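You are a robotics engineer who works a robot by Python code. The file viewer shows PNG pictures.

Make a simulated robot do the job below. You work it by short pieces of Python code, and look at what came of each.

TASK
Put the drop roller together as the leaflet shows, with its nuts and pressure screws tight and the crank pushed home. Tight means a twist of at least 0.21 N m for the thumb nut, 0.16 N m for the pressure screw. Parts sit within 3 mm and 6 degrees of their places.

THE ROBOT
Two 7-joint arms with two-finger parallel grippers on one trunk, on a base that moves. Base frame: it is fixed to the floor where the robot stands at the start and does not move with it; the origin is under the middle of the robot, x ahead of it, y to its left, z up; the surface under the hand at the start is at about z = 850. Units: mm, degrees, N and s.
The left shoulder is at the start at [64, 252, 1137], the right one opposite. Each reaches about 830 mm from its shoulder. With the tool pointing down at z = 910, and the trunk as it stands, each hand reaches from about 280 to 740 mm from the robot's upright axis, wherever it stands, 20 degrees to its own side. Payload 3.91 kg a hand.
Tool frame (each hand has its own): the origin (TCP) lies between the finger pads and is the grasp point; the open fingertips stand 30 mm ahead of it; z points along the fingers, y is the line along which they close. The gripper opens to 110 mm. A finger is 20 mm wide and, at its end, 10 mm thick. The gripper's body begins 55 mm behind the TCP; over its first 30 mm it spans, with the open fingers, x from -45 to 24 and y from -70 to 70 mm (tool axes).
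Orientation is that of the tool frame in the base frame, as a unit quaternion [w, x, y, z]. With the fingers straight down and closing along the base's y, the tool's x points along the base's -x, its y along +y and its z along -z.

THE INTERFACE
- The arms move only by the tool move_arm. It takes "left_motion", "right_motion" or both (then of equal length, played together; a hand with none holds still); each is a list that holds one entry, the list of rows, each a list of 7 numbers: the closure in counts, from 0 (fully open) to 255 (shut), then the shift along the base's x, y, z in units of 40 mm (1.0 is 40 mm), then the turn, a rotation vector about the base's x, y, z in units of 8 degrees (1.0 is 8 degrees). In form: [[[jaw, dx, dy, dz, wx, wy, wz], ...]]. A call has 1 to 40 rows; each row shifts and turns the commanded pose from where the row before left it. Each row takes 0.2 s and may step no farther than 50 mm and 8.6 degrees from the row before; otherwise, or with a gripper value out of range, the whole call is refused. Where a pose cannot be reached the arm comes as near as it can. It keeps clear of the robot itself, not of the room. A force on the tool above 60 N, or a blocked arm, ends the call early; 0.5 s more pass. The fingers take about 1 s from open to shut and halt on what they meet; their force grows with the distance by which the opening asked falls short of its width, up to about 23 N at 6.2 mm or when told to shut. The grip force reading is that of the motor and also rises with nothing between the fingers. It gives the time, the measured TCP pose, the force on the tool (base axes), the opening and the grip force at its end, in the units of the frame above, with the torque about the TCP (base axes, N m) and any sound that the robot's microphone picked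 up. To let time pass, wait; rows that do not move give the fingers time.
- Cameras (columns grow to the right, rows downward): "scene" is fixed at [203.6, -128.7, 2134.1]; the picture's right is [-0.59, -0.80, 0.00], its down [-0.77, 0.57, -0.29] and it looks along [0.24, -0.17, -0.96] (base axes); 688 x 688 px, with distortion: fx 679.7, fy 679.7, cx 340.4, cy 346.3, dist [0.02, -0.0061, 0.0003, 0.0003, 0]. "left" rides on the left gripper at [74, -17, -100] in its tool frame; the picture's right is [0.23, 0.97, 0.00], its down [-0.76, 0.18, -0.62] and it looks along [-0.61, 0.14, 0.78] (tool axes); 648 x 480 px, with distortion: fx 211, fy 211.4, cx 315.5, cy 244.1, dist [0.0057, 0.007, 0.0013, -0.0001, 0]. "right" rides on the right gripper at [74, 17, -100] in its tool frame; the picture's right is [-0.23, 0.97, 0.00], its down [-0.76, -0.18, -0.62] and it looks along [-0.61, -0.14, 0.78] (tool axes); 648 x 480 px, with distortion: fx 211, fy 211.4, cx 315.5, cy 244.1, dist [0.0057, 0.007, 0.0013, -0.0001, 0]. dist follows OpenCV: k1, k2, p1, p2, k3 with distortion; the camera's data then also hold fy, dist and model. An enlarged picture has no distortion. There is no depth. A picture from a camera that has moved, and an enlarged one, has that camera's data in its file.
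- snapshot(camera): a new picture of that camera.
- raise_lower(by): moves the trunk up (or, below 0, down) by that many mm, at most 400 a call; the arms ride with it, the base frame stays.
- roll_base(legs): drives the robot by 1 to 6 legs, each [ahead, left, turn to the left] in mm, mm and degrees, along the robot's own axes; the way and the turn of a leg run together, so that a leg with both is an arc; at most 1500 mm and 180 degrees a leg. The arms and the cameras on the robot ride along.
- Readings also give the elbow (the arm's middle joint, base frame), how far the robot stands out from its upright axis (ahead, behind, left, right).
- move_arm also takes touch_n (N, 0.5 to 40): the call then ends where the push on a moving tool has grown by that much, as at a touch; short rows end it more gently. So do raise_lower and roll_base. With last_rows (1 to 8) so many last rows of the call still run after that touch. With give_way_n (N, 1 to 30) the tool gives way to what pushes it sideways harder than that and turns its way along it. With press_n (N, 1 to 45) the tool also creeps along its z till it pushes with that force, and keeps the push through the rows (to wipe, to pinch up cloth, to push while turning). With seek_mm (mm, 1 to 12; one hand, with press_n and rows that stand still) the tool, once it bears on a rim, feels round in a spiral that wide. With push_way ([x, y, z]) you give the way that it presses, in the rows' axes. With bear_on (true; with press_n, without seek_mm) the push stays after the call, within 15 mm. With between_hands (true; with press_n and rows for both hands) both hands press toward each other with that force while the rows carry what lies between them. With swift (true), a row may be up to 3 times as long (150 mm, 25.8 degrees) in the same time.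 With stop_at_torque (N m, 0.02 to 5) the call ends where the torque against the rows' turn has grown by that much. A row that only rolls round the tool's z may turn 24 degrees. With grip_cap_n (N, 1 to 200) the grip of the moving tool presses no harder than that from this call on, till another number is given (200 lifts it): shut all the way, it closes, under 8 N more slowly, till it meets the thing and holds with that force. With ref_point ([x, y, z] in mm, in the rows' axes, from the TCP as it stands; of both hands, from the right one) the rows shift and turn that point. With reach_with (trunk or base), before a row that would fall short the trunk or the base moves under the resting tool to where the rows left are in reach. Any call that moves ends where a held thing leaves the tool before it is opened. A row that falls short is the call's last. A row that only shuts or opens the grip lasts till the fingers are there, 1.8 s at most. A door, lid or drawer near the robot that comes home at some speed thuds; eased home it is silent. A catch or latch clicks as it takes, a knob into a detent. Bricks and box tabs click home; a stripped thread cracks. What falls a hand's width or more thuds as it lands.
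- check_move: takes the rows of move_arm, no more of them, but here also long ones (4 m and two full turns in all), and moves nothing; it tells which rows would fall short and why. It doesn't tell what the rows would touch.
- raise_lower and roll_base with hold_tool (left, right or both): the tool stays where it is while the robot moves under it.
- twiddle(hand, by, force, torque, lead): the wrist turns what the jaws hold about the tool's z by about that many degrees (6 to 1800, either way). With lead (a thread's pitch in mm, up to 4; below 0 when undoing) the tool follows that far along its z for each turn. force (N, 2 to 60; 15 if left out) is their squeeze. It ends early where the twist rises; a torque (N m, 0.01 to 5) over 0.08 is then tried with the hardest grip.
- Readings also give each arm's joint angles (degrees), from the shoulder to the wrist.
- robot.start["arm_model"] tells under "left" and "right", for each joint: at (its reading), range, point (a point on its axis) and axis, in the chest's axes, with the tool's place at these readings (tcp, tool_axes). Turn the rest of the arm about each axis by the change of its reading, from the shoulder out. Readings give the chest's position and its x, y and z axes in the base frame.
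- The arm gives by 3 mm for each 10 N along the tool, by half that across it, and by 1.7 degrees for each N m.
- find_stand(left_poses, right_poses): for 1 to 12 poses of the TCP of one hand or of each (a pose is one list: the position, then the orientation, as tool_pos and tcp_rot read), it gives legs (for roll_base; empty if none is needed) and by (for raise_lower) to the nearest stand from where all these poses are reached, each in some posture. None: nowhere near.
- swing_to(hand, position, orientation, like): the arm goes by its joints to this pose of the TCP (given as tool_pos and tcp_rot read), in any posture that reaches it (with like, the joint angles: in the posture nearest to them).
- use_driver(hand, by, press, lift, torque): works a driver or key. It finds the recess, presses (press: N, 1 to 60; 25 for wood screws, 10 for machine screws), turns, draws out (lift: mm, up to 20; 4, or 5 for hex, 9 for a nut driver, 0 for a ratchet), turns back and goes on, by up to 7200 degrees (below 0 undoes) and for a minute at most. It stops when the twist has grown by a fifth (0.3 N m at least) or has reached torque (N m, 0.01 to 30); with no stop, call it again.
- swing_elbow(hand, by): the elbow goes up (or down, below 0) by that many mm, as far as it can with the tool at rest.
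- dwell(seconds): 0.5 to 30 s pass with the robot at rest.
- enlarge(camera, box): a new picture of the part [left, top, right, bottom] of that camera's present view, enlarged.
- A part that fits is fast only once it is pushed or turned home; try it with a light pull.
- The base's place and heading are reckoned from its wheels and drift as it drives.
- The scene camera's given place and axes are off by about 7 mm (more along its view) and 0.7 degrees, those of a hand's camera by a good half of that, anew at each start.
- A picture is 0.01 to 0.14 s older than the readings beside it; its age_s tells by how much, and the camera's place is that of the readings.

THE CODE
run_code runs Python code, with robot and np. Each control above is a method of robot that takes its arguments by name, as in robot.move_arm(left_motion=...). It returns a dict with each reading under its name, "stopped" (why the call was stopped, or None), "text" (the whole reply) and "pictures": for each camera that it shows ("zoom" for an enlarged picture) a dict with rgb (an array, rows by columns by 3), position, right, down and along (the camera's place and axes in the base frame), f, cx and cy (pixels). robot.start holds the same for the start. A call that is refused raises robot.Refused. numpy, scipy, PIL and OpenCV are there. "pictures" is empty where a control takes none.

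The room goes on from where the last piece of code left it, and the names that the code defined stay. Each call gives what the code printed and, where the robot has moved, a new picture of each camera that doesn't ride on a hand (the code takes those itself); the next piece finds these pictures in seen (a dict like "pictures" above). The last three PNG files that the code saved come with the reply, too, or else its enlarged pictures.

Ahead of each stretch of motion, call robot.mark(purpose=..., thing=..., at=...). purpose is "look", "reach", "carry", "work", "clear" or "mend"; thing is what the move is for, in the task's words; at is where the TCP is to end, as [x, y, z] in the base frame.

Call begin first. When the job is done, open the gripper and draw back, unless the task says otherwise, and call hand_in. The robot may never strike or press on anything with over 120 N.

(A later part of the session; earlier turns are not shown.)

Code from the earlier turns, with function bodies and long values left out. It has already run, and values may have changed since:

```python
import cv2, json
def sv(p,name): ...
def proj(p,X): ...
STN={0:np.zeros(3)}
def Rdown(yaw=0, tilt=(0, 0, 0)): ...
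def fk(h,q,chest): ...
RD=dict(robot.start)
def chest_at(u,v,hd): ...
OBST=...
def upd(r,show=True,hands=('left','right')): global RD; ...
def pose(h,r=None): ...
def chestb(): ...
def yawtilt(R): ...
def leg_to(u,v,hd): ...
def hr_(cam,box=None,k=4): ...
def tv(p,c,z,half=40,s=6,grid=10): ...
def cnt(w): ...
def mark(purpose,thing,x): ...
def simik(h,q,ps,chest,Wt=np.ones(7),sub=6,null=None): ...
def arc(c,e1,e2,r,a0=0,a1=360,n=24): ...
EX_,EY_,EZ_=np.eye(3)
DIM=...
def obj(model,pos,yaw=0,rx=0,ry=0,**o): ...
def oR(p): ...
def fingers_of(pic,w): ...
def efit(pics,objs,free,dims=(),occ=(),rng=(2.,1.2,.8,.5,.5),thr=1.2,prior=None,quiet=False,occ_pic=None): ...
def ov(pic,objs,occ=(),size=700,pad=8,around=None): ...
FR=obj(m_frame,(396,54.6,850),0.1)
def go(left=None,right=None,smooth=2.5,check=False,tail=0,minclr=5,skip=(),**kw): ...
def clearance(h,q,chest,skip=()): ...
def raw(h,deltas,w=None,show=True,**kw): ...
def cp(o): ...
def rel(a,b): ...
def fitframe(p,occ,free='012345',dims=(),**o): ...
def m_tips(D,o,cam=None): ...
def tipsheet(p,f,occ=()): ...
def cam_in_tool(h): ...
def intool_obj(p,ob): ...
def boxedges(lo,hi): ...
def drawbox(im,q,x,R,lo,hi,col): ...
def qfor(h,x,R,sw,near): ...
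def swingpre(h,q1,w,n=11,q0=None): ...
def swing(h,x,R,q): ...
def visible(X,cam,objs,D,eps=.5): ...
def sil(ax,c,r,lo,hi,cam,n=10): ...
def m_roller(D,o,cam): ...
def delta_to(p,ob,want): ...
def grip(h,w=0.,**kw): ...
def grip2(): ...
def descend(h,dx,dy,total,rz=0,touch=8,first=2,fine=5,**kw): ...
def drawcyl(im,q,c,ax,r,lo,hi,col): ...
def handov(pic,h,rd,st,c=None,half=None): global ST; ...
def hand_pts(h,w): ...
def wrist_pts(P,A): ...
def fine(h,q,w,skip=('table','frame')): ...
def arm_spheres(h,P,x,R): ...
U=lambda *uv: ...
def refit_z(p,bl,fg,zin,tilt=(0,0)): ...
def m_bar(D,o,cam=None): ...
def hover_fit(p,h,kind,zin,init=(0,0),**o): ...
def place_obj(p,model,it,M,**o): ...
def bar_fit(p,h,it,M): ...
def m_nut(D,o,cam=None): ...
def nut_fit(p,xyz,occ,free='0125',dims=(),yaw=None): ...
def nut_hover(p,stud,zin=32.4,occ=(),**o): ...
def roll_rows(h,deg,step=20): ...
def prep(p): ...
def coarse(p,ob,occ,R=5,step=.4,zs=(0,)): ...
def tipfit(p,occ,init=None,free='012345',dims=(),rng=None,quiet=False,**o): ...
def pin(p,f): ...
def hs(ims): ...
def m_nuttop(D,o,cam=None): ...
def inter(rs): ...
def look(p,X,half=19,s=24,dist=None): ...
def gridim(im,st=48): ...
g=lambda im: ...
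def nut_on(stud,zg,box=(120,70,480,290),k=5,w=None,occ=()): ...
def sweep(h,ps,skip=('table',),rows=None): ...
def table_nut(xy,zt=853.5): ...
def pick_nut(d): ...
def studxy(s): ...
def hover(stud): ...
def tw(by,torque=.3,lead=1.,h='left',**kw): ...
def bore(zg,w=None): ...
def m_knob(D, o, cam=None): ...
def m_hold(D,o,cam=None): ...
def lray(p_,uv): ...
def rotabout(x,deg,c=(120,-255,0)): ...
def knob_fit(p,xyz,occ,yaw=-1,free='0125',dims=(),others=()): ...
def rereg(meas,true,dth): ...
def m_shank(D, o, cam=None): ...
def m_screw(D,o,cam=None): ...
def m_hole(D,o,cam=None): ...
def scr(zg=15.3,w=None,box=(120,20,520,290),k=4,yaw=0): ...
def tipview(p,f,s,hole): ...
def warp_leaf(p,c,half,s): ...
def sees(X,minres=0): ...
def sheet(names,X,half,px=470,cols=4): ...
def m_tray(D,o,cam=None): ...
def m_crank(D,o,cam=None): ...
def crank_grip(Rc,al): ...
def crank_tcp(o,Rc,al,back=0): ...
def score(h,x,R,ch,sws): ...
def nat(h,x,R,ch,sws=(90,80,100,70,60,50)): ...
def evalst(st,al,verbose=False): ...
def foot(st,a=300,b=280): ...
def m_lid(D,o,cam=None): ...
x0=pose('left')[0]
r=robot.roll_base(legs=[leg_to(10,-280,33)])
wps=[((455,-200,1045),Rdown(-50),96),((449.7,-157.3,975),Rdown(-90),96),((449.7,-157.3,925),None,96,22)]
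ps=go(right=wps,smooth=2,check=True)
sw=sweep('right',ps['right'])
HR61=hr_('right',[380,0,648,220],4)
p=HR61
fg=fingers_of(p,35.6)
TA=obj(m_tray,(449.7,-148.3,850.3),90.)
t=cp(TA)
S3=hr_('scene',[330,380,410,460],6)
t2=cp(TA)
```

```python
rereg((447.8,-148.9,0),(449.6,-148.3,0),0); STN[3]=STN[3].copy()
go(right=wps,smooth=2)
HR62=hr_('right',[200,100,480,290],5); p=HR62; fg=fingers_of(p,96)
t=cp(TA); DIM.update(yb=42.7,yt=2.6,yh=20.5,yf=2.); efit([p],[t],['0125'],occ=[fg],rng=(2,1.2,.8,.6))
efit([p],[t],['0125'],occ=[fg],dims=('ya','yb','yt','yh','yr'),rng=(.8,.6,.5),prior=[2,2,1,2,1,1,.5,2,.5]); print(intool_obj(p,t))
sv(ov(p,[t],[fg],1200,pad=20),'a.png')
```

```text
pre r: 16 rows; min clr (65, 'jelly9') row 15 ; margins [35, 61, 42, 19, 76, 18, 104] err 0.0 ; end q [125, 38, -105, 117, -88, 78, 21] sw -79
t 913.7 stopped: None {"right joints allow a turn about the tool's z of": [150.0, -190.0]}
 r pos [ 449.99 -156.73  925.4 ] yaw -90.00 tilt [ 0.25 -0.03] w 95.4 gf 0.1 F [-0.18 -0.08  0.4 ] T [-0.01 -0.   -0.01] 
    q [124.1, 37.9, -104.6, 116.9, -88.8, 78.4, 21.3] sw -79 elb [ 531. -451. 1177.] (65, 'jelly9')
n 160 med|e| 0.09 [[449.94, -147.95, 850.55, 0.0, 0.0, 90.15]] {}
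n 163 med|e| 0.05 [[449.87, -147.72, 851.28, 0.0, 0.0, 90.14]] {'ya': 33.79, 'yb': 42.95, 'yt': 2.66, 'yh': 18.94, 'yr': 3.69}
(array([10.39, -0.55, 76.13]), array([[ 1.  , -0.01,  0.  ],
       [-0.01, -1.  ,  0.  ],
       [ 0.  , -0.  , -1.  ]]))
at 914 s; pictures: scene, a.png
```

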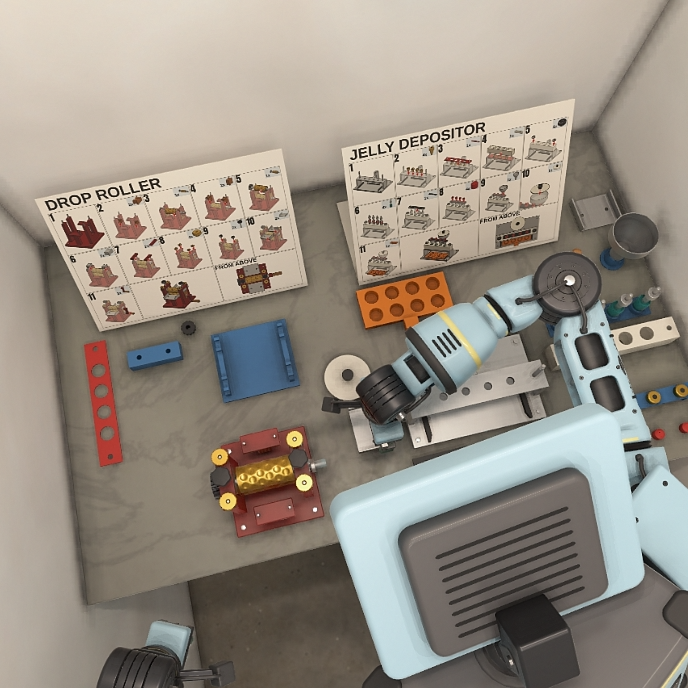

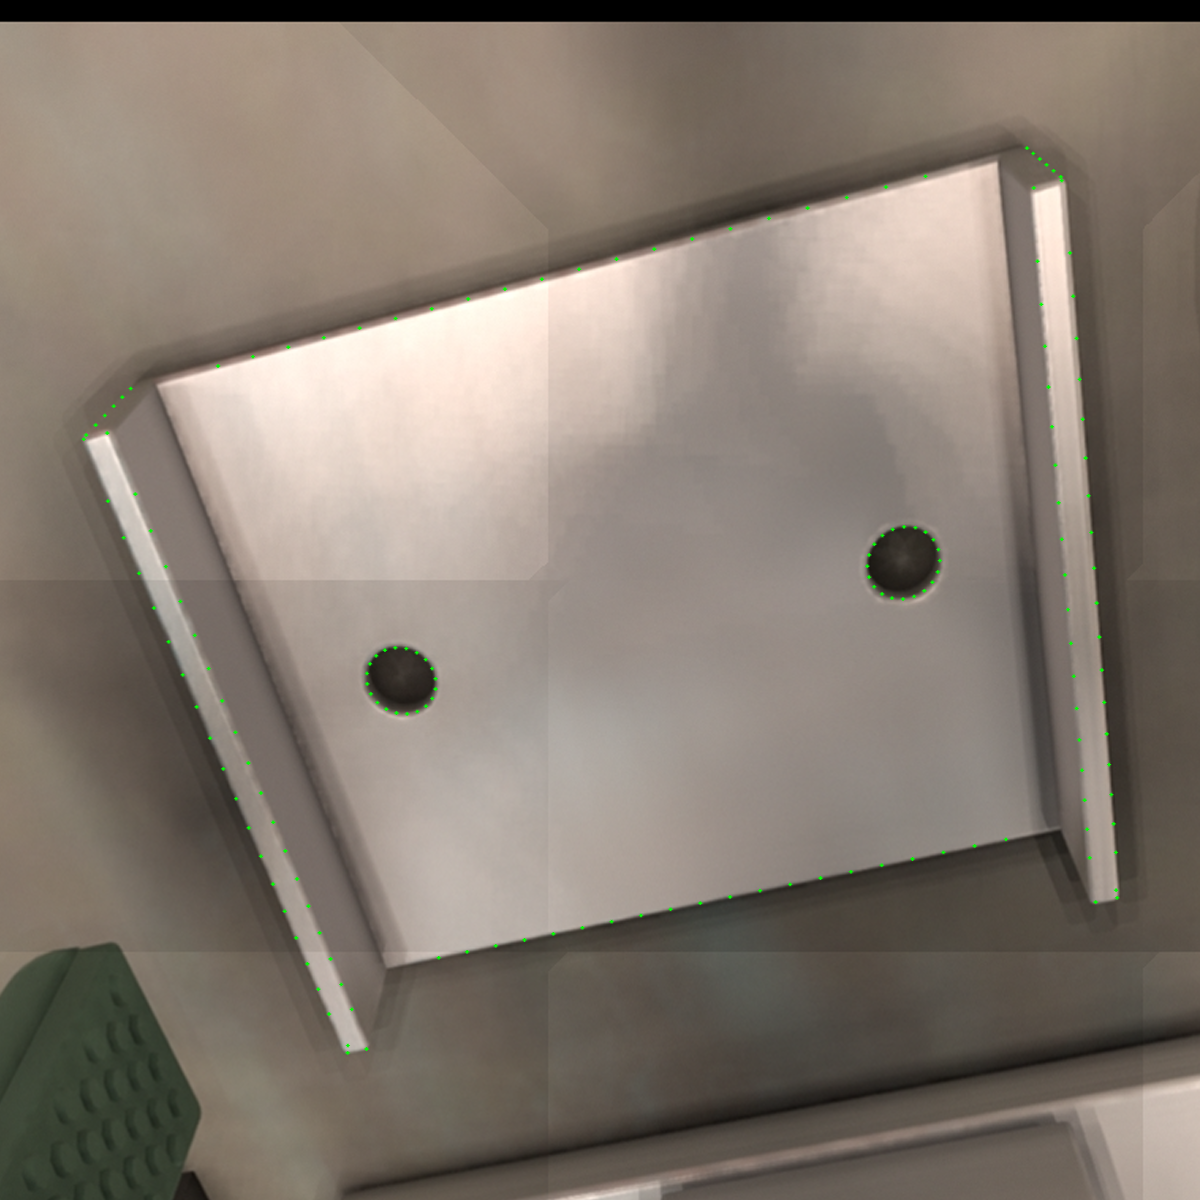

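```python
d=delta_to(p,t,[9,0,34.8]); print(d)
r=raw('right',[(d[0],d[1],-14,0,0,.3),(0,0,(d[2]+14)*.55),(0,0,(d[2]+14)*.3),(0,0,(d[2]+14)*.15)],show=False); grip('right',0.); assert 82<RD['right_gripper_width']<88
def dbox(P,lo,hi): return np.linalg.norm(np.maximum(np.maximum(np.array(lo)-P,P-np.array(hi)),0),axis=1)
def dcyl(P,ax,c,r,lo,hi):
    k=[i for i in range(3) if i!=ax]; return np.hypot(np.maximum(np.hypot(P[:,k[0]]-c[0],P[:,k[1]]-c[1])-r,0),np.maximum(np.maximum(lo-P[:,ax],P[:,ax]-hi),0))
TRAYS_ON=[]
def dmach(P,names=False,skip=()):
    Q=P-FR['p'][:3]; A=np.abs(Q); A[:,2]=Q[:,2]
    D={'base':dbox(A,(0,0,0),(85,80,10)),'cheek':dbox(A,(0,54,0),(46,70,144)),'blocks':dbox(A,(0,50,50),(22,74.5,142)),'bar':dbox(A,(0,49.5,144),(49,75,156)),'nut':dcyl(A,2,(36,62.1),14.6,156,172.5),'knob':dcyl(A,2,(0,62.1),16,156,203),
       'roll':np.minimum(dcyl(A,1,(0,74.4),22,0,50),dcyl(A,1,(0,120.4),22,0,50)),'shelf':dbox(A,(47,0,0),(78.5,33,90.6)),'pin':dcyl(A,2,(62,27),3,90,98.3),'gear':np.minimum(dcyl(Q,1,(0,74.4),25,76,89),dcyl(Q,1,(0,120.4),25,76,89)),
       'collar':dcyl(Q,1,(0,74.4),12,-84,-76),'shaft':dcyl(Q,1,(0,74.4),7,-104,-84),'stub':dcyl(Q,1,(0,120.4),7,-78,-70)}
    for s_ in TRAYS_ON: D['tray%d'%s_]=dbox(Q,(min(28*s_,96*s_),-43,90),(max(28*s_,96*s_),43,110))
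    return sorted((round(float(v.min()),1),k) for k,v in D.items() if k not in skip)[:2]
def tray_pts():
    xs=np.linspace(-34,34,12); ys=np.linspace(-43,43,14); return np.array([(x,y,0) for x in xs for y in ys]+[(x,y,z) for x in xs for y in(-43,43) for z in(7,13,19.5)])
def load_sweep(h,ps,pts_tool,skip=('table','frame','gears','shelf','knobs','screws'),mskip=()):
    qs=simik(h,RD[h+'_joint angles'],ps,chestb(),sub=3); off=None
    for i,(q_,p_) in enumerate(zip(qs,ps)):
        Hh=p_[1].apply(hand_pts(h,p_[2] if p_[2]>1 else RD[h+'_gripper_width']))+p_[0]; x,R,Pj,A=fk(h,q_,chestb()); Hh=np.r_[Hh,wrist_pts(Pj,A)]
        o=min((round(float(f_(Hh).min()),1),n_) for n_,f_ in OBST.items() if n_ not in skip); s_=''
        if pts_tool is not None:
            T=p_[1].apply(pts_tool)+p_[0]; s_='load %s %s'%(dmach(T,skip=mskip)[0],min((round(float(f_(T).min()),1),n_) for n_,f_ in OBST.items() if n_ not in skip))
        print(i,p_[0].round().astype(int).tolist(),round(float(yawtilt(p_[1])[0])),'hand',dmach(Hh)[0],o,s_,'arm',clearance(h,q_,chestb(),skip=('frame','gears','shelf','screws')))
TP=tray_pts()*[1,-1,-1]+[9,0,34.8]
x0=pose('right')[0]; NEAR=FR['p'][:3]+[-62,0,90.6]; FAR=FR['p'][:3]+[62,0,90.6]
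wps=[(x0+[0,0,35],None,None,20),((405,-150,995),Rdown(-102),None),((305,-90,1005),Rdown(-145),None),((280,25,998),Rdown(-178),None),((298,54.6,992),Rdown(-180),None,25),(NEAR+[-9,0,34.8+14],None,None,15)]
ps=go(right=wps,smooth=2,check=True); load_sweep('right',ps['right'],TP)
```

```text
[ -0.53   1.57 -41.33]
t 915.8 stopped: None {'left_mean force': [-0.22, 0.08, 0.04], 'right_mean force': [0.04, -0.06, -0.03], "right joints allow a turn about the tool's z of": [150.0, -190.0]}
 r pos [ 447.94 -156.53  885.3 ] yaw -89.84 tilt [ 0.19 -0.13] w 85.6 gf 23.2 F [0.18 0.08 0.4 ] T [-0.07 -0.07  0.02] 
    q [121.5, 37.1, -106.2, 116.5, -92.9, 76.2, 22.3] sw -79 elb [ 533. -444. 1149.] (44, 'jelly9')
Traceback (most recent call last):
  File "code29", line 16, in <genexpr>
    clr=min(preview(h,p,skip=skip)[1] for h,p in ps.items()); txt=robot.check_move(**{h+'_motion':[r[:40]] for h,r in rows.items()})['text']
            ~~~~~~~^^^^^^^^^^^^^^^
  File "code29", line 9, in preview
    cl=[clearance(h,q,cb,skip) for q in qs]; mg=np.minimum(qs-lim[:,0],lim[:,1]-qs); err=max(np.linalg.norm(fk(h,q,cb)[0]-p[0]) for q,p in zip(qs,ps))
        ~~~~~~~~~^^^^^^^^^^^^^
  File "code31", line 11, in clearance
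    d=f(c)-r; i=d.argmin(); best=min(best,(round(float(d[i])),n+(str(i) if i<10 else 'E')))
      ~^^^
  File "code73", line 2, in <lambda>
    OBST['leafJ']=lambda p:dleaf(p,738,-616,-198); OBST['hopper']=lambda p:dcyl(p,(669,-711),45,972)
                                                                           ~~~~^^^^^^^^^^^^^^^^^^^^^
TypeError: dcyl() missing 2 required positional arguments: 'lo' and 'hi'
at 916 s; pictures: scene
```

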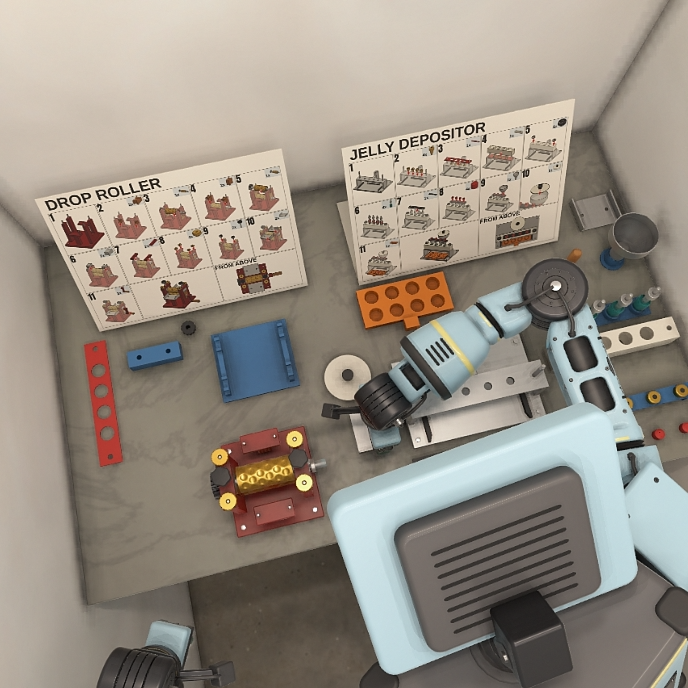

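```python
import linecache
def dcyl6(P,ax,c,r,lo,hi):
    k=[i for i in range(3) if i!=ax]; return np.hypot(np.maximum(np.hypot(P[:,k[0]]-c[0],P[:,k[1]]-c[1])-r,0),np.maximum(np.maximum(lo-P[:,ax],P[:,ax]-hi),0))
def dcyl(p,c,r,top,*a):
    if a: return dcyl6(p,c,r,top,*a)
    return np.hypot(np.maximum(np.hypot(p[:,0]-c[0],p[:,1]-c[1])-r,0),np.maximum(p[:,2]-top,0))
def dbox(p,lo,hi): d=np.maximum(np.maximum(np.array(lo)-p,p-np.array(hi)),0); return np.linalg.norm(d,axis=-1)
ps=go(right=wps,smooth=2,check=True); load_sweep('right',ps['right'],TP)
```

```text
pre r: 20 rows; min clr (46, 'jelly9') row 0 ; margins [33, 18, 41, 23, 72, 31, 50] err 0.0 ; end q [134, -4, -102, 82, -71, 80, 117] sw -69
every row is in reach
0 [448, -157, 890] -90 hand (39.1, 'bar') (13.3, 'jelly') load (77.9, 'shaft') (33.6, 'jelly') arm (46, 'jelly9')
1 [448, -156, 904] -90 hand (40.2, 'bar') (20.3, 'jelly') load (70.9, 'shaft') (33.6, 'jelly') arm (53, 'jelly9')
2 [442, -156, 928] -92 hand (42.8, 'nut') (30.7, 'jelly') load (62.3, 'shaft') (33.3, 'jelly') arm (69, 'jelly9')
3 [427, -153, 956] -96 hand (54.3, 'nut') (41.8, 'jelly') load (57.0, 'shaft') (32.5, 'jelly') arm (94, 'jelly9')
4 [410, -150, 982] -101 hand (58.9, 'knob') (45.9, 'jelly') load (54.4, 'shaft') (32.7, 'jelly') arm (104, 'knobs9')
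5 [393, -143, 995] -107 hand (58.5, 'knob') (51.0, 'jelly') load (54.2, 'shaft') (39.8, 'jelly') arm (104, 'knobs9')
6 [376, -133, 998] -114 hand (54.0, 'knob') (58.2, 'jelly') load (50.6, 'shaft') (54.9, 'jelly') arm (98, 'knobs9')
7 [359, -122, 1000] -122 hand (50.5, 'knob') (71.6, 'jelly') load (44.2, 'bar') (74.8, 'jelly') arm (95, 'knobs9')
8 [342, -112, 1001] -129 hand (48.8, 'knob') (89.2, 'jelly') load (34.4, 'bar') (96.9, 'jelly') arm (93, 'knobs9')
9 [325, -102, 1003] -136 hand (49.0, 'knob') (108.3, 'jelly') load (29.9, 'bar') (117.5, 'jelly') arm (95, 'knobs9')
10 [310, -89, 1004] -144 hand (48.7, 'knob') (125.7, 'jelly') load (29.2, 'bar') (135.1, 'jelly') arm (96, 'knobs9')
11 [301, -69, 1004] -151 hand (45.3, 'knob') (145.3, 'jelly') load (25.8, 'cheek') (152.2, 'jelly') arm (92, 'knobs9')
12 [295, -44, 1002] -158 hand (41.4, 'knob') (167.0, 'jelly') load (18.5, 'cheek') (171.4, 'jelly') arm (86, 'knobs9')
13 [289, -18, 1001] -166 hand (39.8, 'knob') (190.2, 'jelly') load (16.2, 'cheek') (191.7, 'jelly') arm (85, 'knobs9')
14 [284, 7, 999] -173 hand (39.3, 'shelf') (214.2, 'jelly') load (15.9, 'pin') (212.5, 'jelly') arm (88, 'knobs9')
15 [286, 30, 996] -178 hand (33.6, 'shelf') (232.8, 'jelly') load (12.4, 'pin') (230.2, 'jelly') arm (89, 'knobs9')
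16 [297, 47, 993] -180 hand (24.4, 'shelf') (241.3, 'jelly') load (9.2, 'pin') (240.2, 'jelly') arm (85, 'knobs9')
17 [310, 54, 991] -180 hand (21.1, 'pin') (240.1, 'jelly') load (7.2, 'pin') (241.2, 'jelly') arm (78, 'knobs9')
18 [321, 55, 991] -180 hand (12.2, 'nut') (235.4, 'jelly') load (6.5, 'pin') (238.0, 'jelly') arm (71, 'knobs9')
19 [325, 55, 990] -180 hand (8.4, 'nut') (233.8, 'jelly') load (6.1, 'roll') (236.9, 'jelly') arm (69, 'knobs9')
at 916 s; pictures: scene
```

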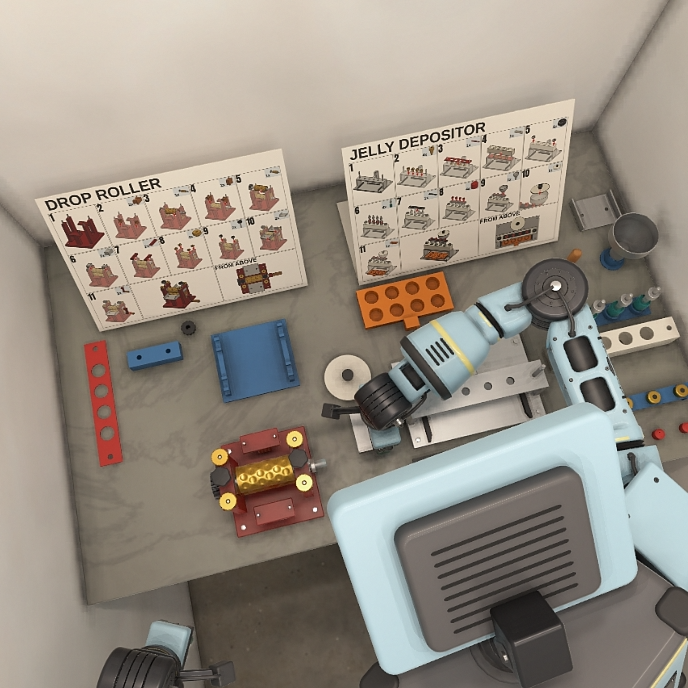

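```python
wps[-1]=(NEAR+[-12,0,34.8+15],None,None,15)
mark('carry','tray',NEAR+[-9,0,34.8]); go(right=wps,smooth=2)
HR63=hr_('right',[90,0,590,290],4); p=HR63; fg=fingers_of(p,85.6)
t=place_obj(p,m_tray,[9,0,34.8],np.diag([1.,-1,-1])); sv(p['rgb'],'b.png')
```

```text
pre r: 20 rows; min clr (46, 'jelly9') row 0 ; margins [33, 17, 41, 23, 72, 31, 50] err 0.0 ; end q [134, -5, -102, 83, -71, 80, 117] sw -69
t 920.3 stopped: None {"right joints allow a turn about the tool's z of": [60.0, -290.0]}
 r pos [322.32  55.51 990.  ] yaw -179.90 tilt [0.09 0.14] w 85.6 gf 22.9 F [-1.15 -0.61 -1.8 ] T [ 0.02 -0.01  0.02] 
    q [133.9, -4.6, -101.9, 82.3, -71.1, 79.5, 116.5] sw -69 elb [ 434. -231. 1226.] (69, 'knobs9')
at 920 s; pictures: scene, b.png
```

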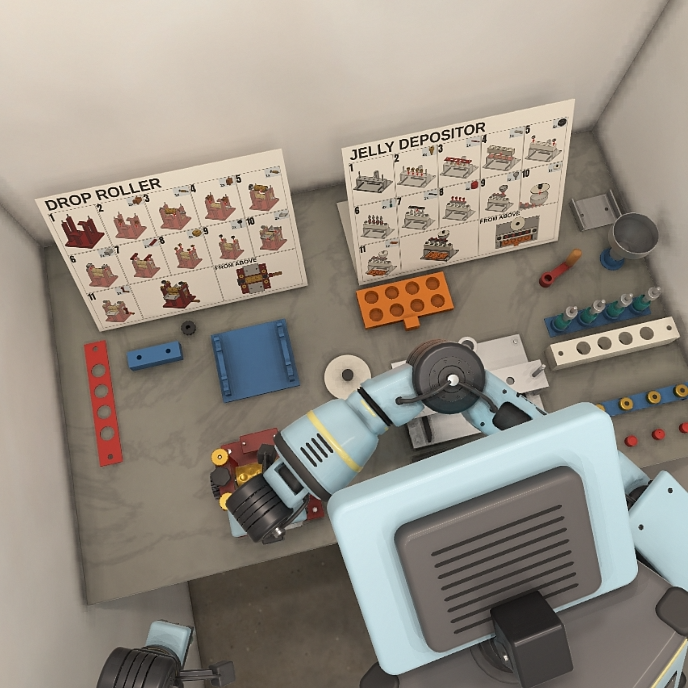

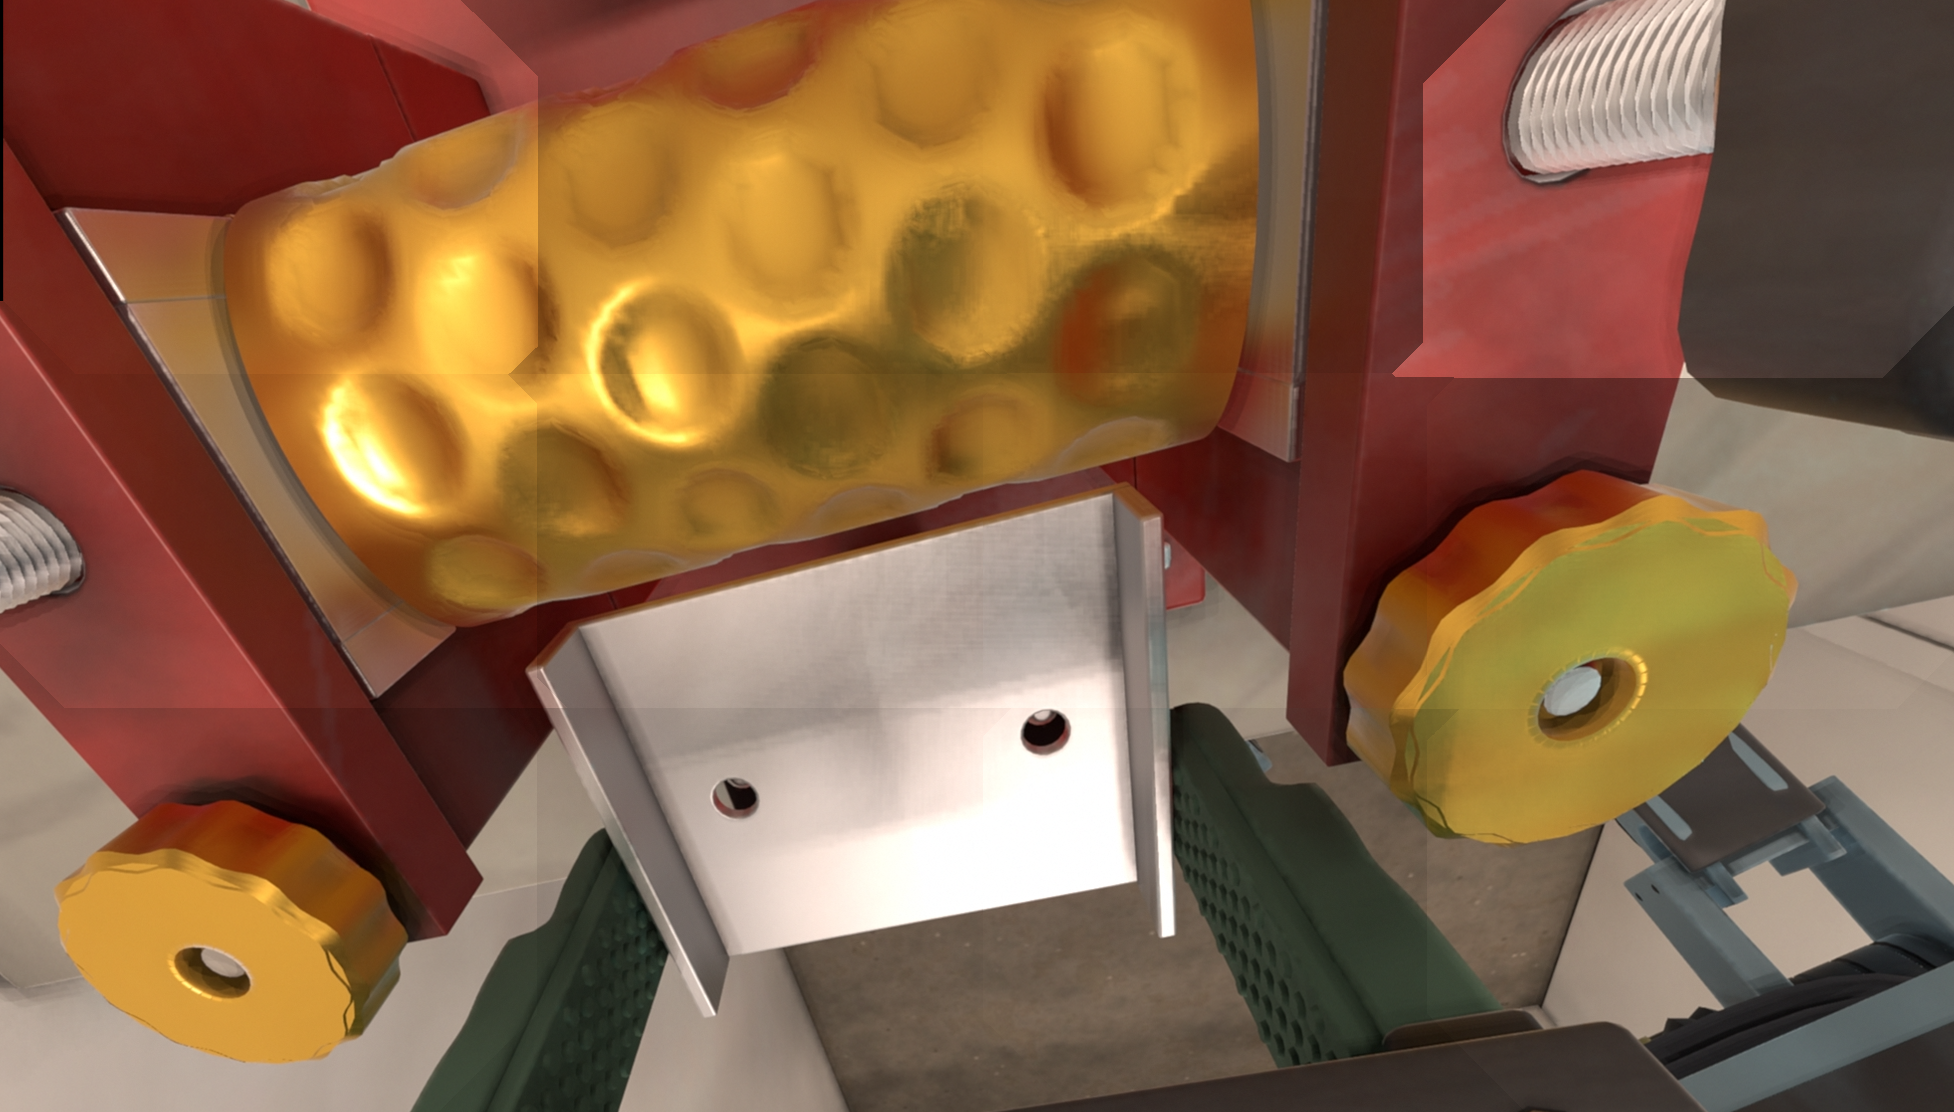

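```python
def tray_hover(p,side,it=(9,0,34.8)):
    fg=fingers_of(p,RD['right_gripper_width']); t=place_obj(p,m_tray,it,np.diag([1.,-1,-1])); efit([p],[t],['012345'],occ=[fg],rng=(2,1.2,.8,.6,.5),prior=[2,2,2,1.5,1.5,1.5]); print('in tool',intool_obj(p,t)[0])
    f=cp(FR); f['model']=m_tips; f['o']=dict(pins=False); coarse(p,f,[fg,t],zs=(-2,-1,0,1,2)); efit([p],[f],['0125'],occ=[fg,t],rng=(1.2,.9,.6,.5),prior=[2,2,1.5,.5])
    o,rv=rel(t,f); o=o-[62*side,0,90.6]; Rr=oR(f['p']).T@oR(t['p']); yw=(np.degrees(np.arctan2(Rr[1,0],Rr[0,0]))+90)%180-90; print('tray off',o,'yaw %.2f'%yw,'tilt',Rr[:2,2]*57.3)
    z=hr_('right',[250,150,400,235],7); ims=[]
    for b in(1,-1):
        X=f['p'][:3]+oR(f['p'])@[62.05*side,27.03*b,98.3]; L=look(z,X,half=10,s=28); im=g(L['rgb'])
        for u in proj(L,arc(X,EX_,EY_,1.68,n=20)[0]): cv2.circle(im,(int(u[0]),int(u[1])),2,(0,255,0),-1)
        for bb in(1,-1):
            for u in proj(L,arc(t['p'][:3]+oR(t['p'])@[0,27*bb,2],EX_,EY_,3.7,n=30)[0]): cv2.circle(im,(int(u[0]),int(u[1])),1,(255,0,255),-1)
        ims.append(im)
    sv(hs(ims),'b.png'); sv(ov(p,[t,f],[fg],1100),'a.png'); return t,f,o,yw
t,f,o,yw=tray_hover(HR63,-1)
```

```text
n 167 med|e| 0.11 [[332.46, 56.08, 954.88, 0.33, 0.35, -0.13]] {}
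in tool [ 8.5  -0.17 35.05]
n 32 med|e| 0.05 [[395.68, 55.78, 852.39, 0.0, 0.0, -0.01]] {}
tray off [-1.21  0.29 11.9 ] yaw -0.12 tilt [ 0.35 -0.33]
at 920 s; pictures: b.png, a.png
```

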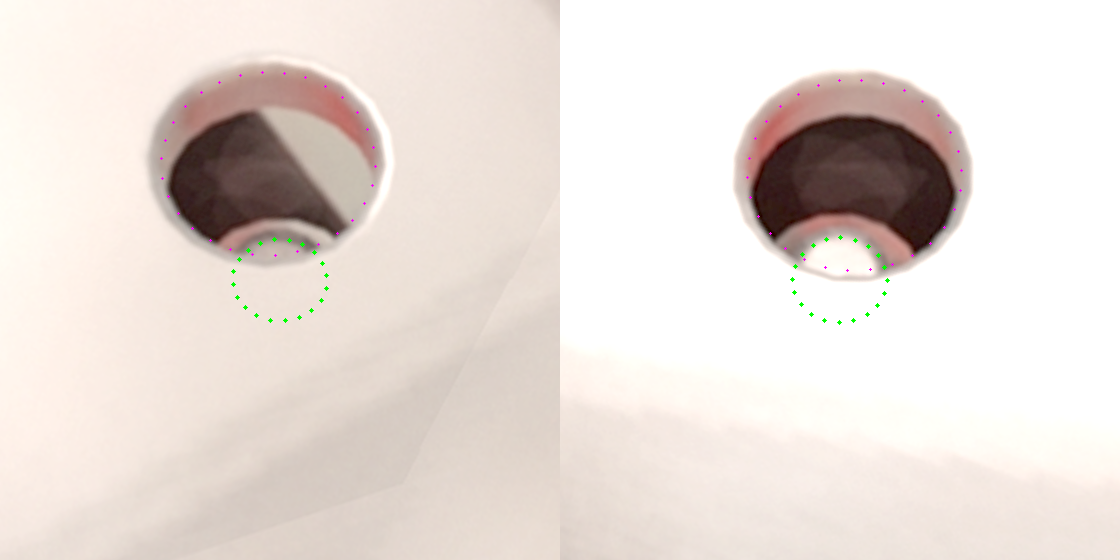

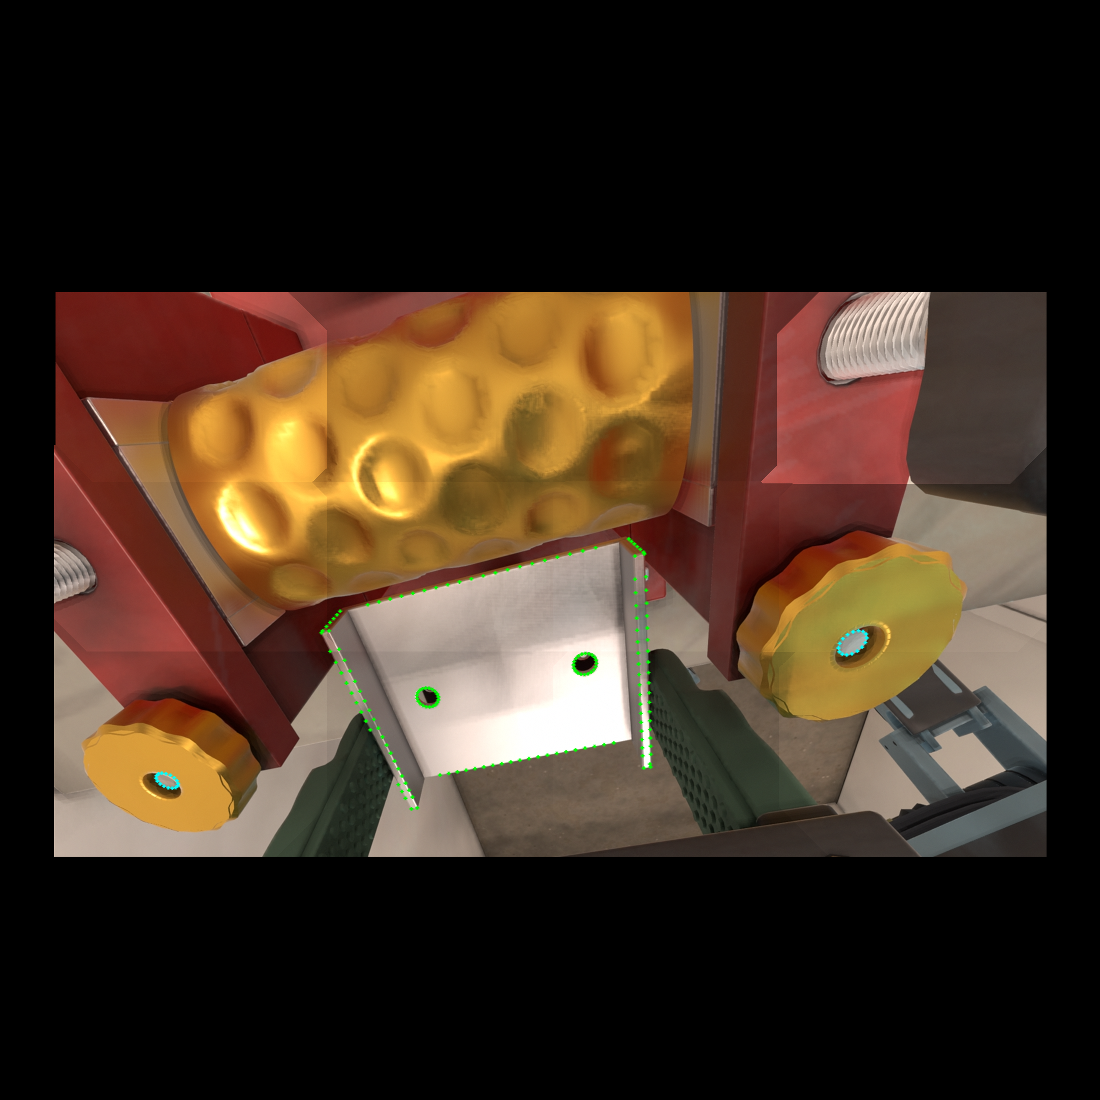

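```python
r=descend('right',-o[0],-o[1],o[2]+2.5,rz=-yw,touch=5,first=1,fine=5)
HR64=hr_('right',[90,0,590,290],4); t,f,o,yw=tray_hover(HR64,-1)
```

```text
t 922.0 stopped: None {"right joints allow a turn about the tool's z of": [60.0, -290.0]}
 r pos [323.97  54.48 978.4 ] yaw -179.76 tilt [ 0. -0.] w 85.6 gf 22.2 F [ 1.05 -1.18  2.4 ] T [-0.14 -0.1   0.  ] 
    q [132.9, -4.7, -102.8, 82.4, -72.0, 78.6, 116.7] sw -69 elb [ 434. -230. 1220.] (59, 'frame9')
went down 11.6 of 14.4
n 151 med|e| 0.09 [[333.4, 55.29, 943.31, -0.12, 0.31, 0.15]] {}
in tool [ 8.83 -0.05 34.85]
n 32 med|e| 0.08 [[394.5, 55.57, 852.46, 0.0, 0.0, 0.02]] {}
tray off [ 0.9  -0.25  0.25] yaw 0.12 tilt [0.31 0.12]
at 922 s; pictures: scene, b.png, a.png
```

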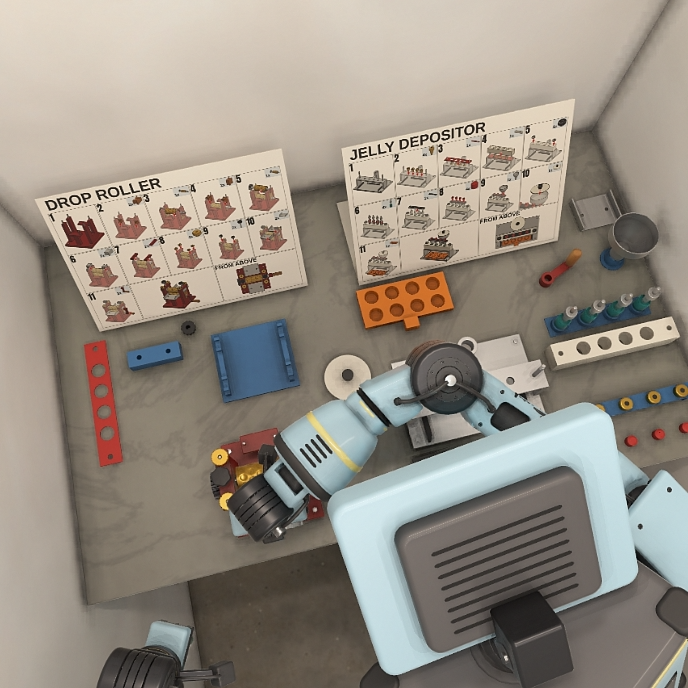

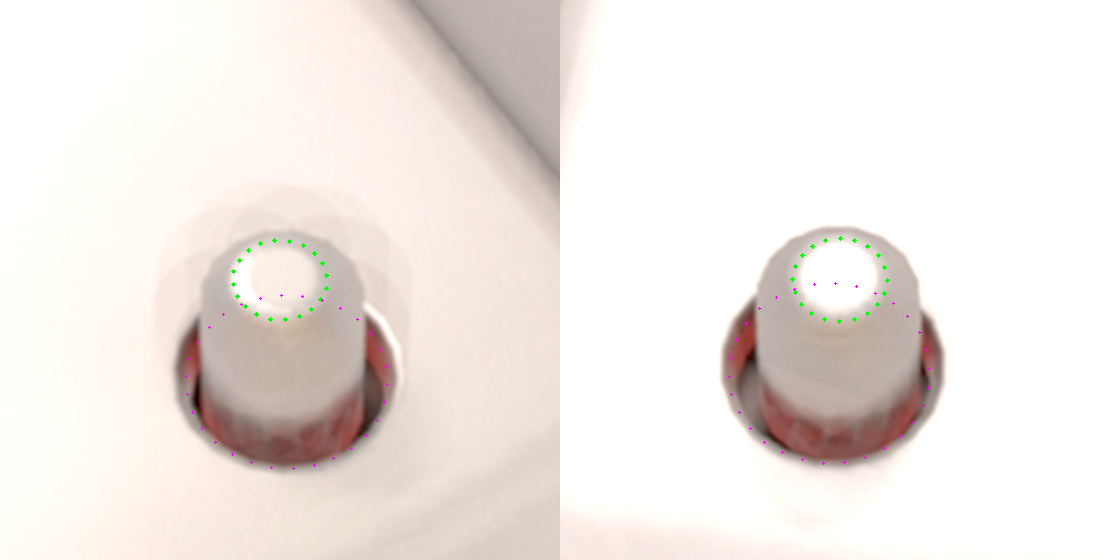

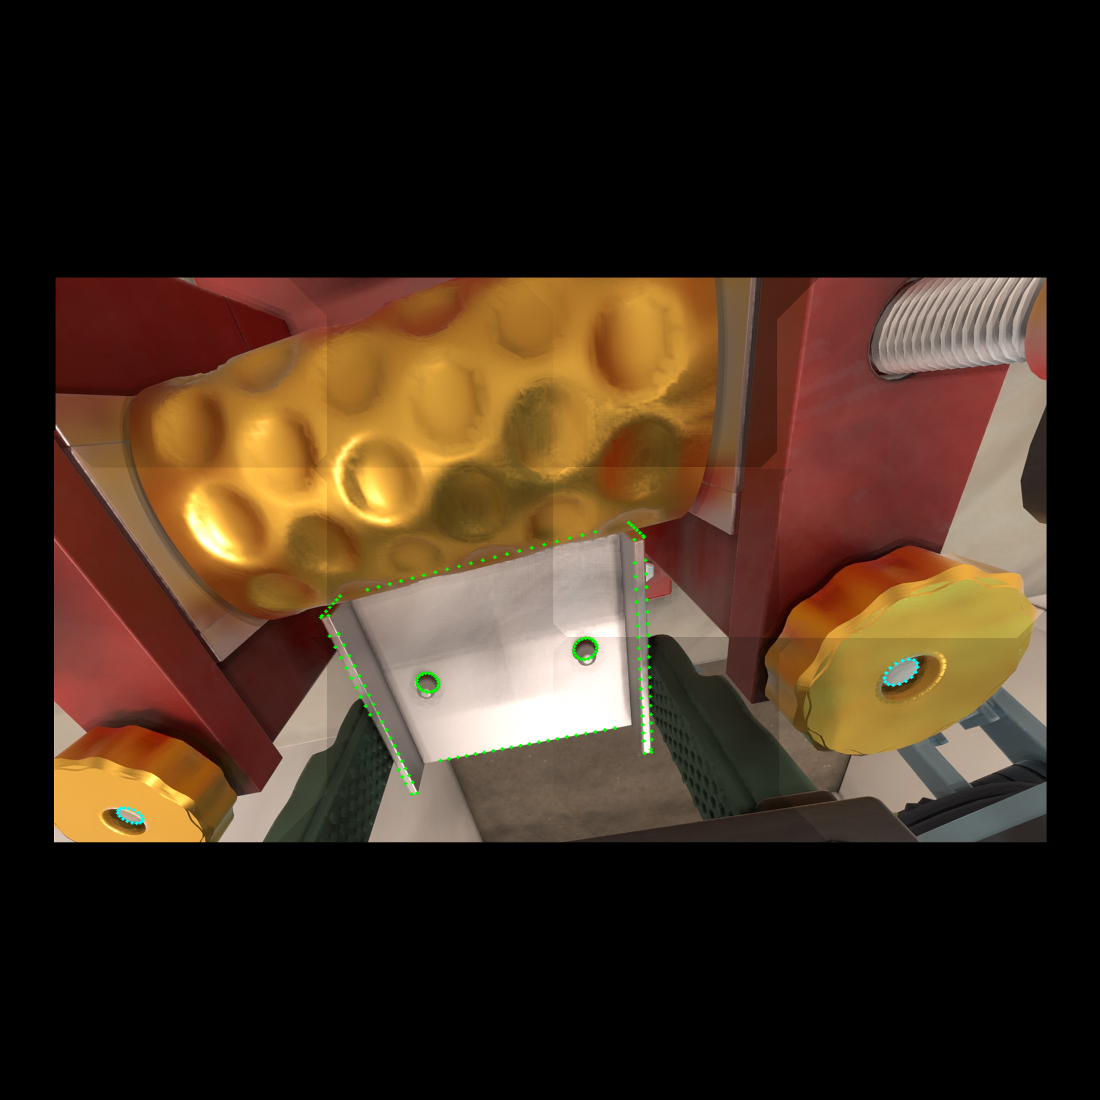

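```python
mark('clear','tray',(318,54.6,1030)); grip('right',97.); TRAYS_ON.append(-1)
x0=pose('right')[0]
wps=[(x0+[-2,0,26],None,97,16),((322,35,1098),None,97),((450,-100,1105),None,97,42),((640,-300,1075),None,97,42),((745,-520,1058),None,97,42),((768,-665,1030),Rdown(-179),97),((770.2,-698,965),None,96,28),((770.2,-703,925),None,96,20)]
ps=go(right=wps,smooth=2,check=True); load_sweep('right',ps['right'],None)
```

```text
t 923.0 stopped: None {'left_mean force': [-0.12, 0.17, 0.07], 'right_mean force': [0.29, -0.04, -0.88], "right joints allow a turn about the tool's z of": [60.0, -290.0]}
 r pos [323.97  54.48 978.6 ] yaw -179.76 tilt [ 0. -0.] w 96.6 gf 0.0 F [ 1.26  0.87 -0.1 ] T [0.01 0.   0.  ] 
    q [132.9, -4.8, -102.8, 82.4, -72.0, 78.7, 116.6] sw -69 elb [ 434. -229. 1220.] (59, 'frame9')
 pre r: 32 rows; min clr (22, 'rwall6') row 30 ; margins [27, 18, 38, 36, 74, 13, 56] err 0.0 ; end q [124, 75, -109, 38, -80, 84, -5] sw -78
every row is in reach
0 [324, 54, 983] -180 hand (5.3, 'tray-1') (227.9, 'jelly')  arm (64, 'knobs9')
1 [323, 54, 995] -180 hand (6.6, 'tray-1') (229.8, 'jelly')  arm (73, 'knobs9')
2 [322, 51, 1020] -180 hand (10.7, 'nut') (232.8, 'jelly')  arm (90, 'knobs9')
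3 [322, 44, 1052] -180 hand (12.8, 'nut') (238.6, 'jelly')  arm (116, 'knobs9')
4 [326, 34, 1083] -180 hand (31.2, 'nut') (240.3, 'jelly')  arm (139, 'knobs9')
5 [343, 13, 1098] -180 hand (37.5, 'knob') (224.7, 'jelly')  arm (147, 'knobs9')
6 [371, -17, 1101] -180 hand (30.8, 'knob') (192.6, 'jelly')  arm (145, 'knobs9')
7 [400, -47, 1102] -180 hand (18.3, 'knob') (158.5, 'jelly')  arm (148, 'knobs9')
8 [429, -78, 1104] -180 hand (21.9, 'knob') (129.0, 'jelly')  arm (158, 'knobs9')
9 [457, -108, 1103] -180 hand (53.9, 'knob') (105.8, 'jelly')  arm (173, 'knobs9')
10 [486, -138, 1099] -180 hand (83.6, 'nut') (88.2, 'jelly')  arm (174, 'jelly1')
11 [515, -168, 1095] -180 hand (118.4, 'nut') (85.4, 'jelly')  arm (172, 'jelly2')
12 [543, -198, 1090] -180 hand (155.5, 'nut') (98.7, 'jelly')  arm (168, 'jelly2')
13 [572, -229, 1086] -180 hand (193.5, 'nut') (112.2, 'tube')  arm (166, 'jelly2')
14 [601, -259, 1081] -180 hand (232.8, 'nut') (107.3, 'tube')  arm (165, 'jelly2')
15 [628, -290, 1077] -180 hand (272.3, 'bar') (114.0, 'tube')  arm (156, 'rwallE')
16 [651, -324, 1073] -180 hand (311.7, 'bar') (128.2, 'tube')  arm (137, 'rwallE')
17 [669, -362, 1070] -180 hand (351.4, 'bar') (138.7, 'leafJ')  arm (118, 'rwallE')
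18 [687, -399, 1067] -180 hand (391.6, 'bar') (121.9, 'leafJ')  arm (103, 'rwallE')
19 [705, -437, 1064] -180 hand (432.0, 'bar') (105.4, 'leafJ')  arm (92, 'rwallE')
20 [723, -475, 1061] -180 hand (472.7, 'bar') (89.4, 'leafJ')  arm (84, 'rwallE')
21 [739, -512, 1058] -180 hand (512.0, 'bar') (74.8, 'leafJ')  arm (80, 'rwallE')
22 [749, -548, 1053] -180 hand (546.9, 'bar') (63.6, 'leafJ')  arm (75, 'rwallE')
23 [755, -583, 1046] -179 hand (579.1, 'bar') (55.0, 'leafJ')  arm (69, 'rwallE')
24 [760, -618, 1039] -179 hand (611.6, 'bar') (47.4, 'leafJ')  arm (66, 'rwall5')
25 [765, -650, 1030] -179 hand (641.0, 'base') (43.4, 'leafJ')  arm (50, 'rwall5')
26 [768, -672, 1013] -179 hand (658.0, 'base') (32.6, 'leafJ')  arm (39, 'rwall5')
27 [769, -686, 989] -179 hand (665.9, 'base') (22.8, 'leafJ')  arm (32, 'rwall6')
28 [770, -696, 966] -179 hand (671.2, 'base') (17.3, 'rwall')  arm (26, 'rwall6')
29 [770, -701, 945] -179 hand (673.2, 'base') (12.3, 'rwall')  arm (23, 'rwall6')
30 [770, -702, 930] -179 hand (673.4, 'base') (10.4, 'rwall')  arm (22, 'rwall6')
31 [770, -703, 925] -179 hand (673.5, 'base') (9.8, 'rwall')  arm (22, 'rwall6')
at 923 s; pictures: scene
```

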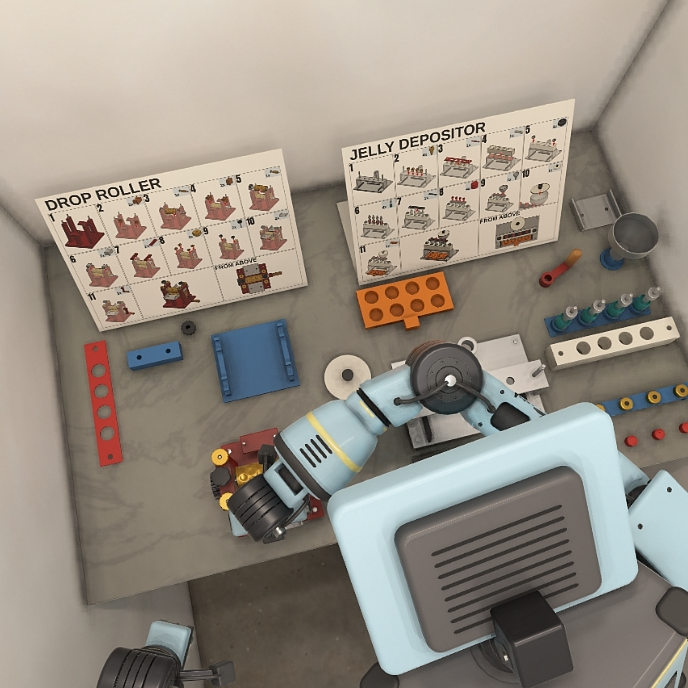

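```python
Hh=hand_pts('right',96); print(Hh[np.abs(Hh[:,1])>62].round(1)[:12])
```

```text
[[ -24.   -63.   -55. ]
 [ -24.   -63.   -59.2]
 [ -24.   -63.   -63.5]
 [ -24.   -63.   -67.7]
 [ -24.   -63.   -71.9]
 [ -24.   -63.   -76.2]
 [ -24.   -63.   -80.4]
 [ -24.   -63.   -84.6]
 [ -24.   -63.   -88.8]
 [ -24.   -63.   -93.1]
 [ -24.   -63.   -97.3]
 [ -24.   -63.  -101.5]]
at 923 s; pictures: none, as the robot has not moved
```

```python
wps=[(x0+[-2,0,26],None,97,16),((322,35,1098),None,97),((450,-100,1105),None,97,42),((640,-300,1075),None,92,42),((745,-520,1058),None,92,42),((768,-665,1030),Rdown(-179),92),((770.2,-696,965),None,92,28),((770.2,-701,925),None,92,20)]
mark('reach','tray',(770.2,-710,885)); go(right=wps,smooth=2)
HR65=hr_('right',[190,80,500,290],5); p=HR65; fg=fingers_of(p,92)
t=obj(m_tray,(779.3,-710.3,850.5),1.1); coarse(p,t,[fg],R=6,step=.8); efit([p],[t],['0125'],occ=[fg],rng=(2,1.2,.8,.6)); print(intool_obj(p,t))
sv(ov(p,[t],[fg],1000,pad=120),'a.png'); sv(g(tv(p,(790,-750),t['p'][2],50,8)),'b.png')
```

```text
pre r: 32 rows; min clr (23, 'rwall6') row 30 ; margins [27, 18, 38, 37, 74, 13, 56] err 0.0 ; end q [124, 75, -109, 39, -80, 84, -5] sw -78
t 929.9 stopped: None {"right joints allow a turn about the tool's z of": [170.0, -160.0]}
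 r pos [ 770.51 -701.3   922.2 ] yaw -179.18 tilt [ 0.14 -0.09] w 92.8 gf 0.1 F [0.29 0.34 0.4 ] T [-0.04  0.04 -0.02] 
    q [122.8, 75.2, -106.8, 39.1, -80.3, 84.2, -4.5] sw -79 elb [ 466. -652. 1139.] (22, 'rwall6')
n 174 med|e| 0.14 [[781.53, -708.9, 850.51, 0.0, 0.0, 1.19]] {}
(array([ 9.33,  9.06, 73.06]), array([[ 1.  , -0.01,  0.  ],
       [-0.01, -1.  , -0.  ],
       [ 0.  ,  0.  , -1.  ]]))
at 930 s; pictures: scene, a.png, b.png
```

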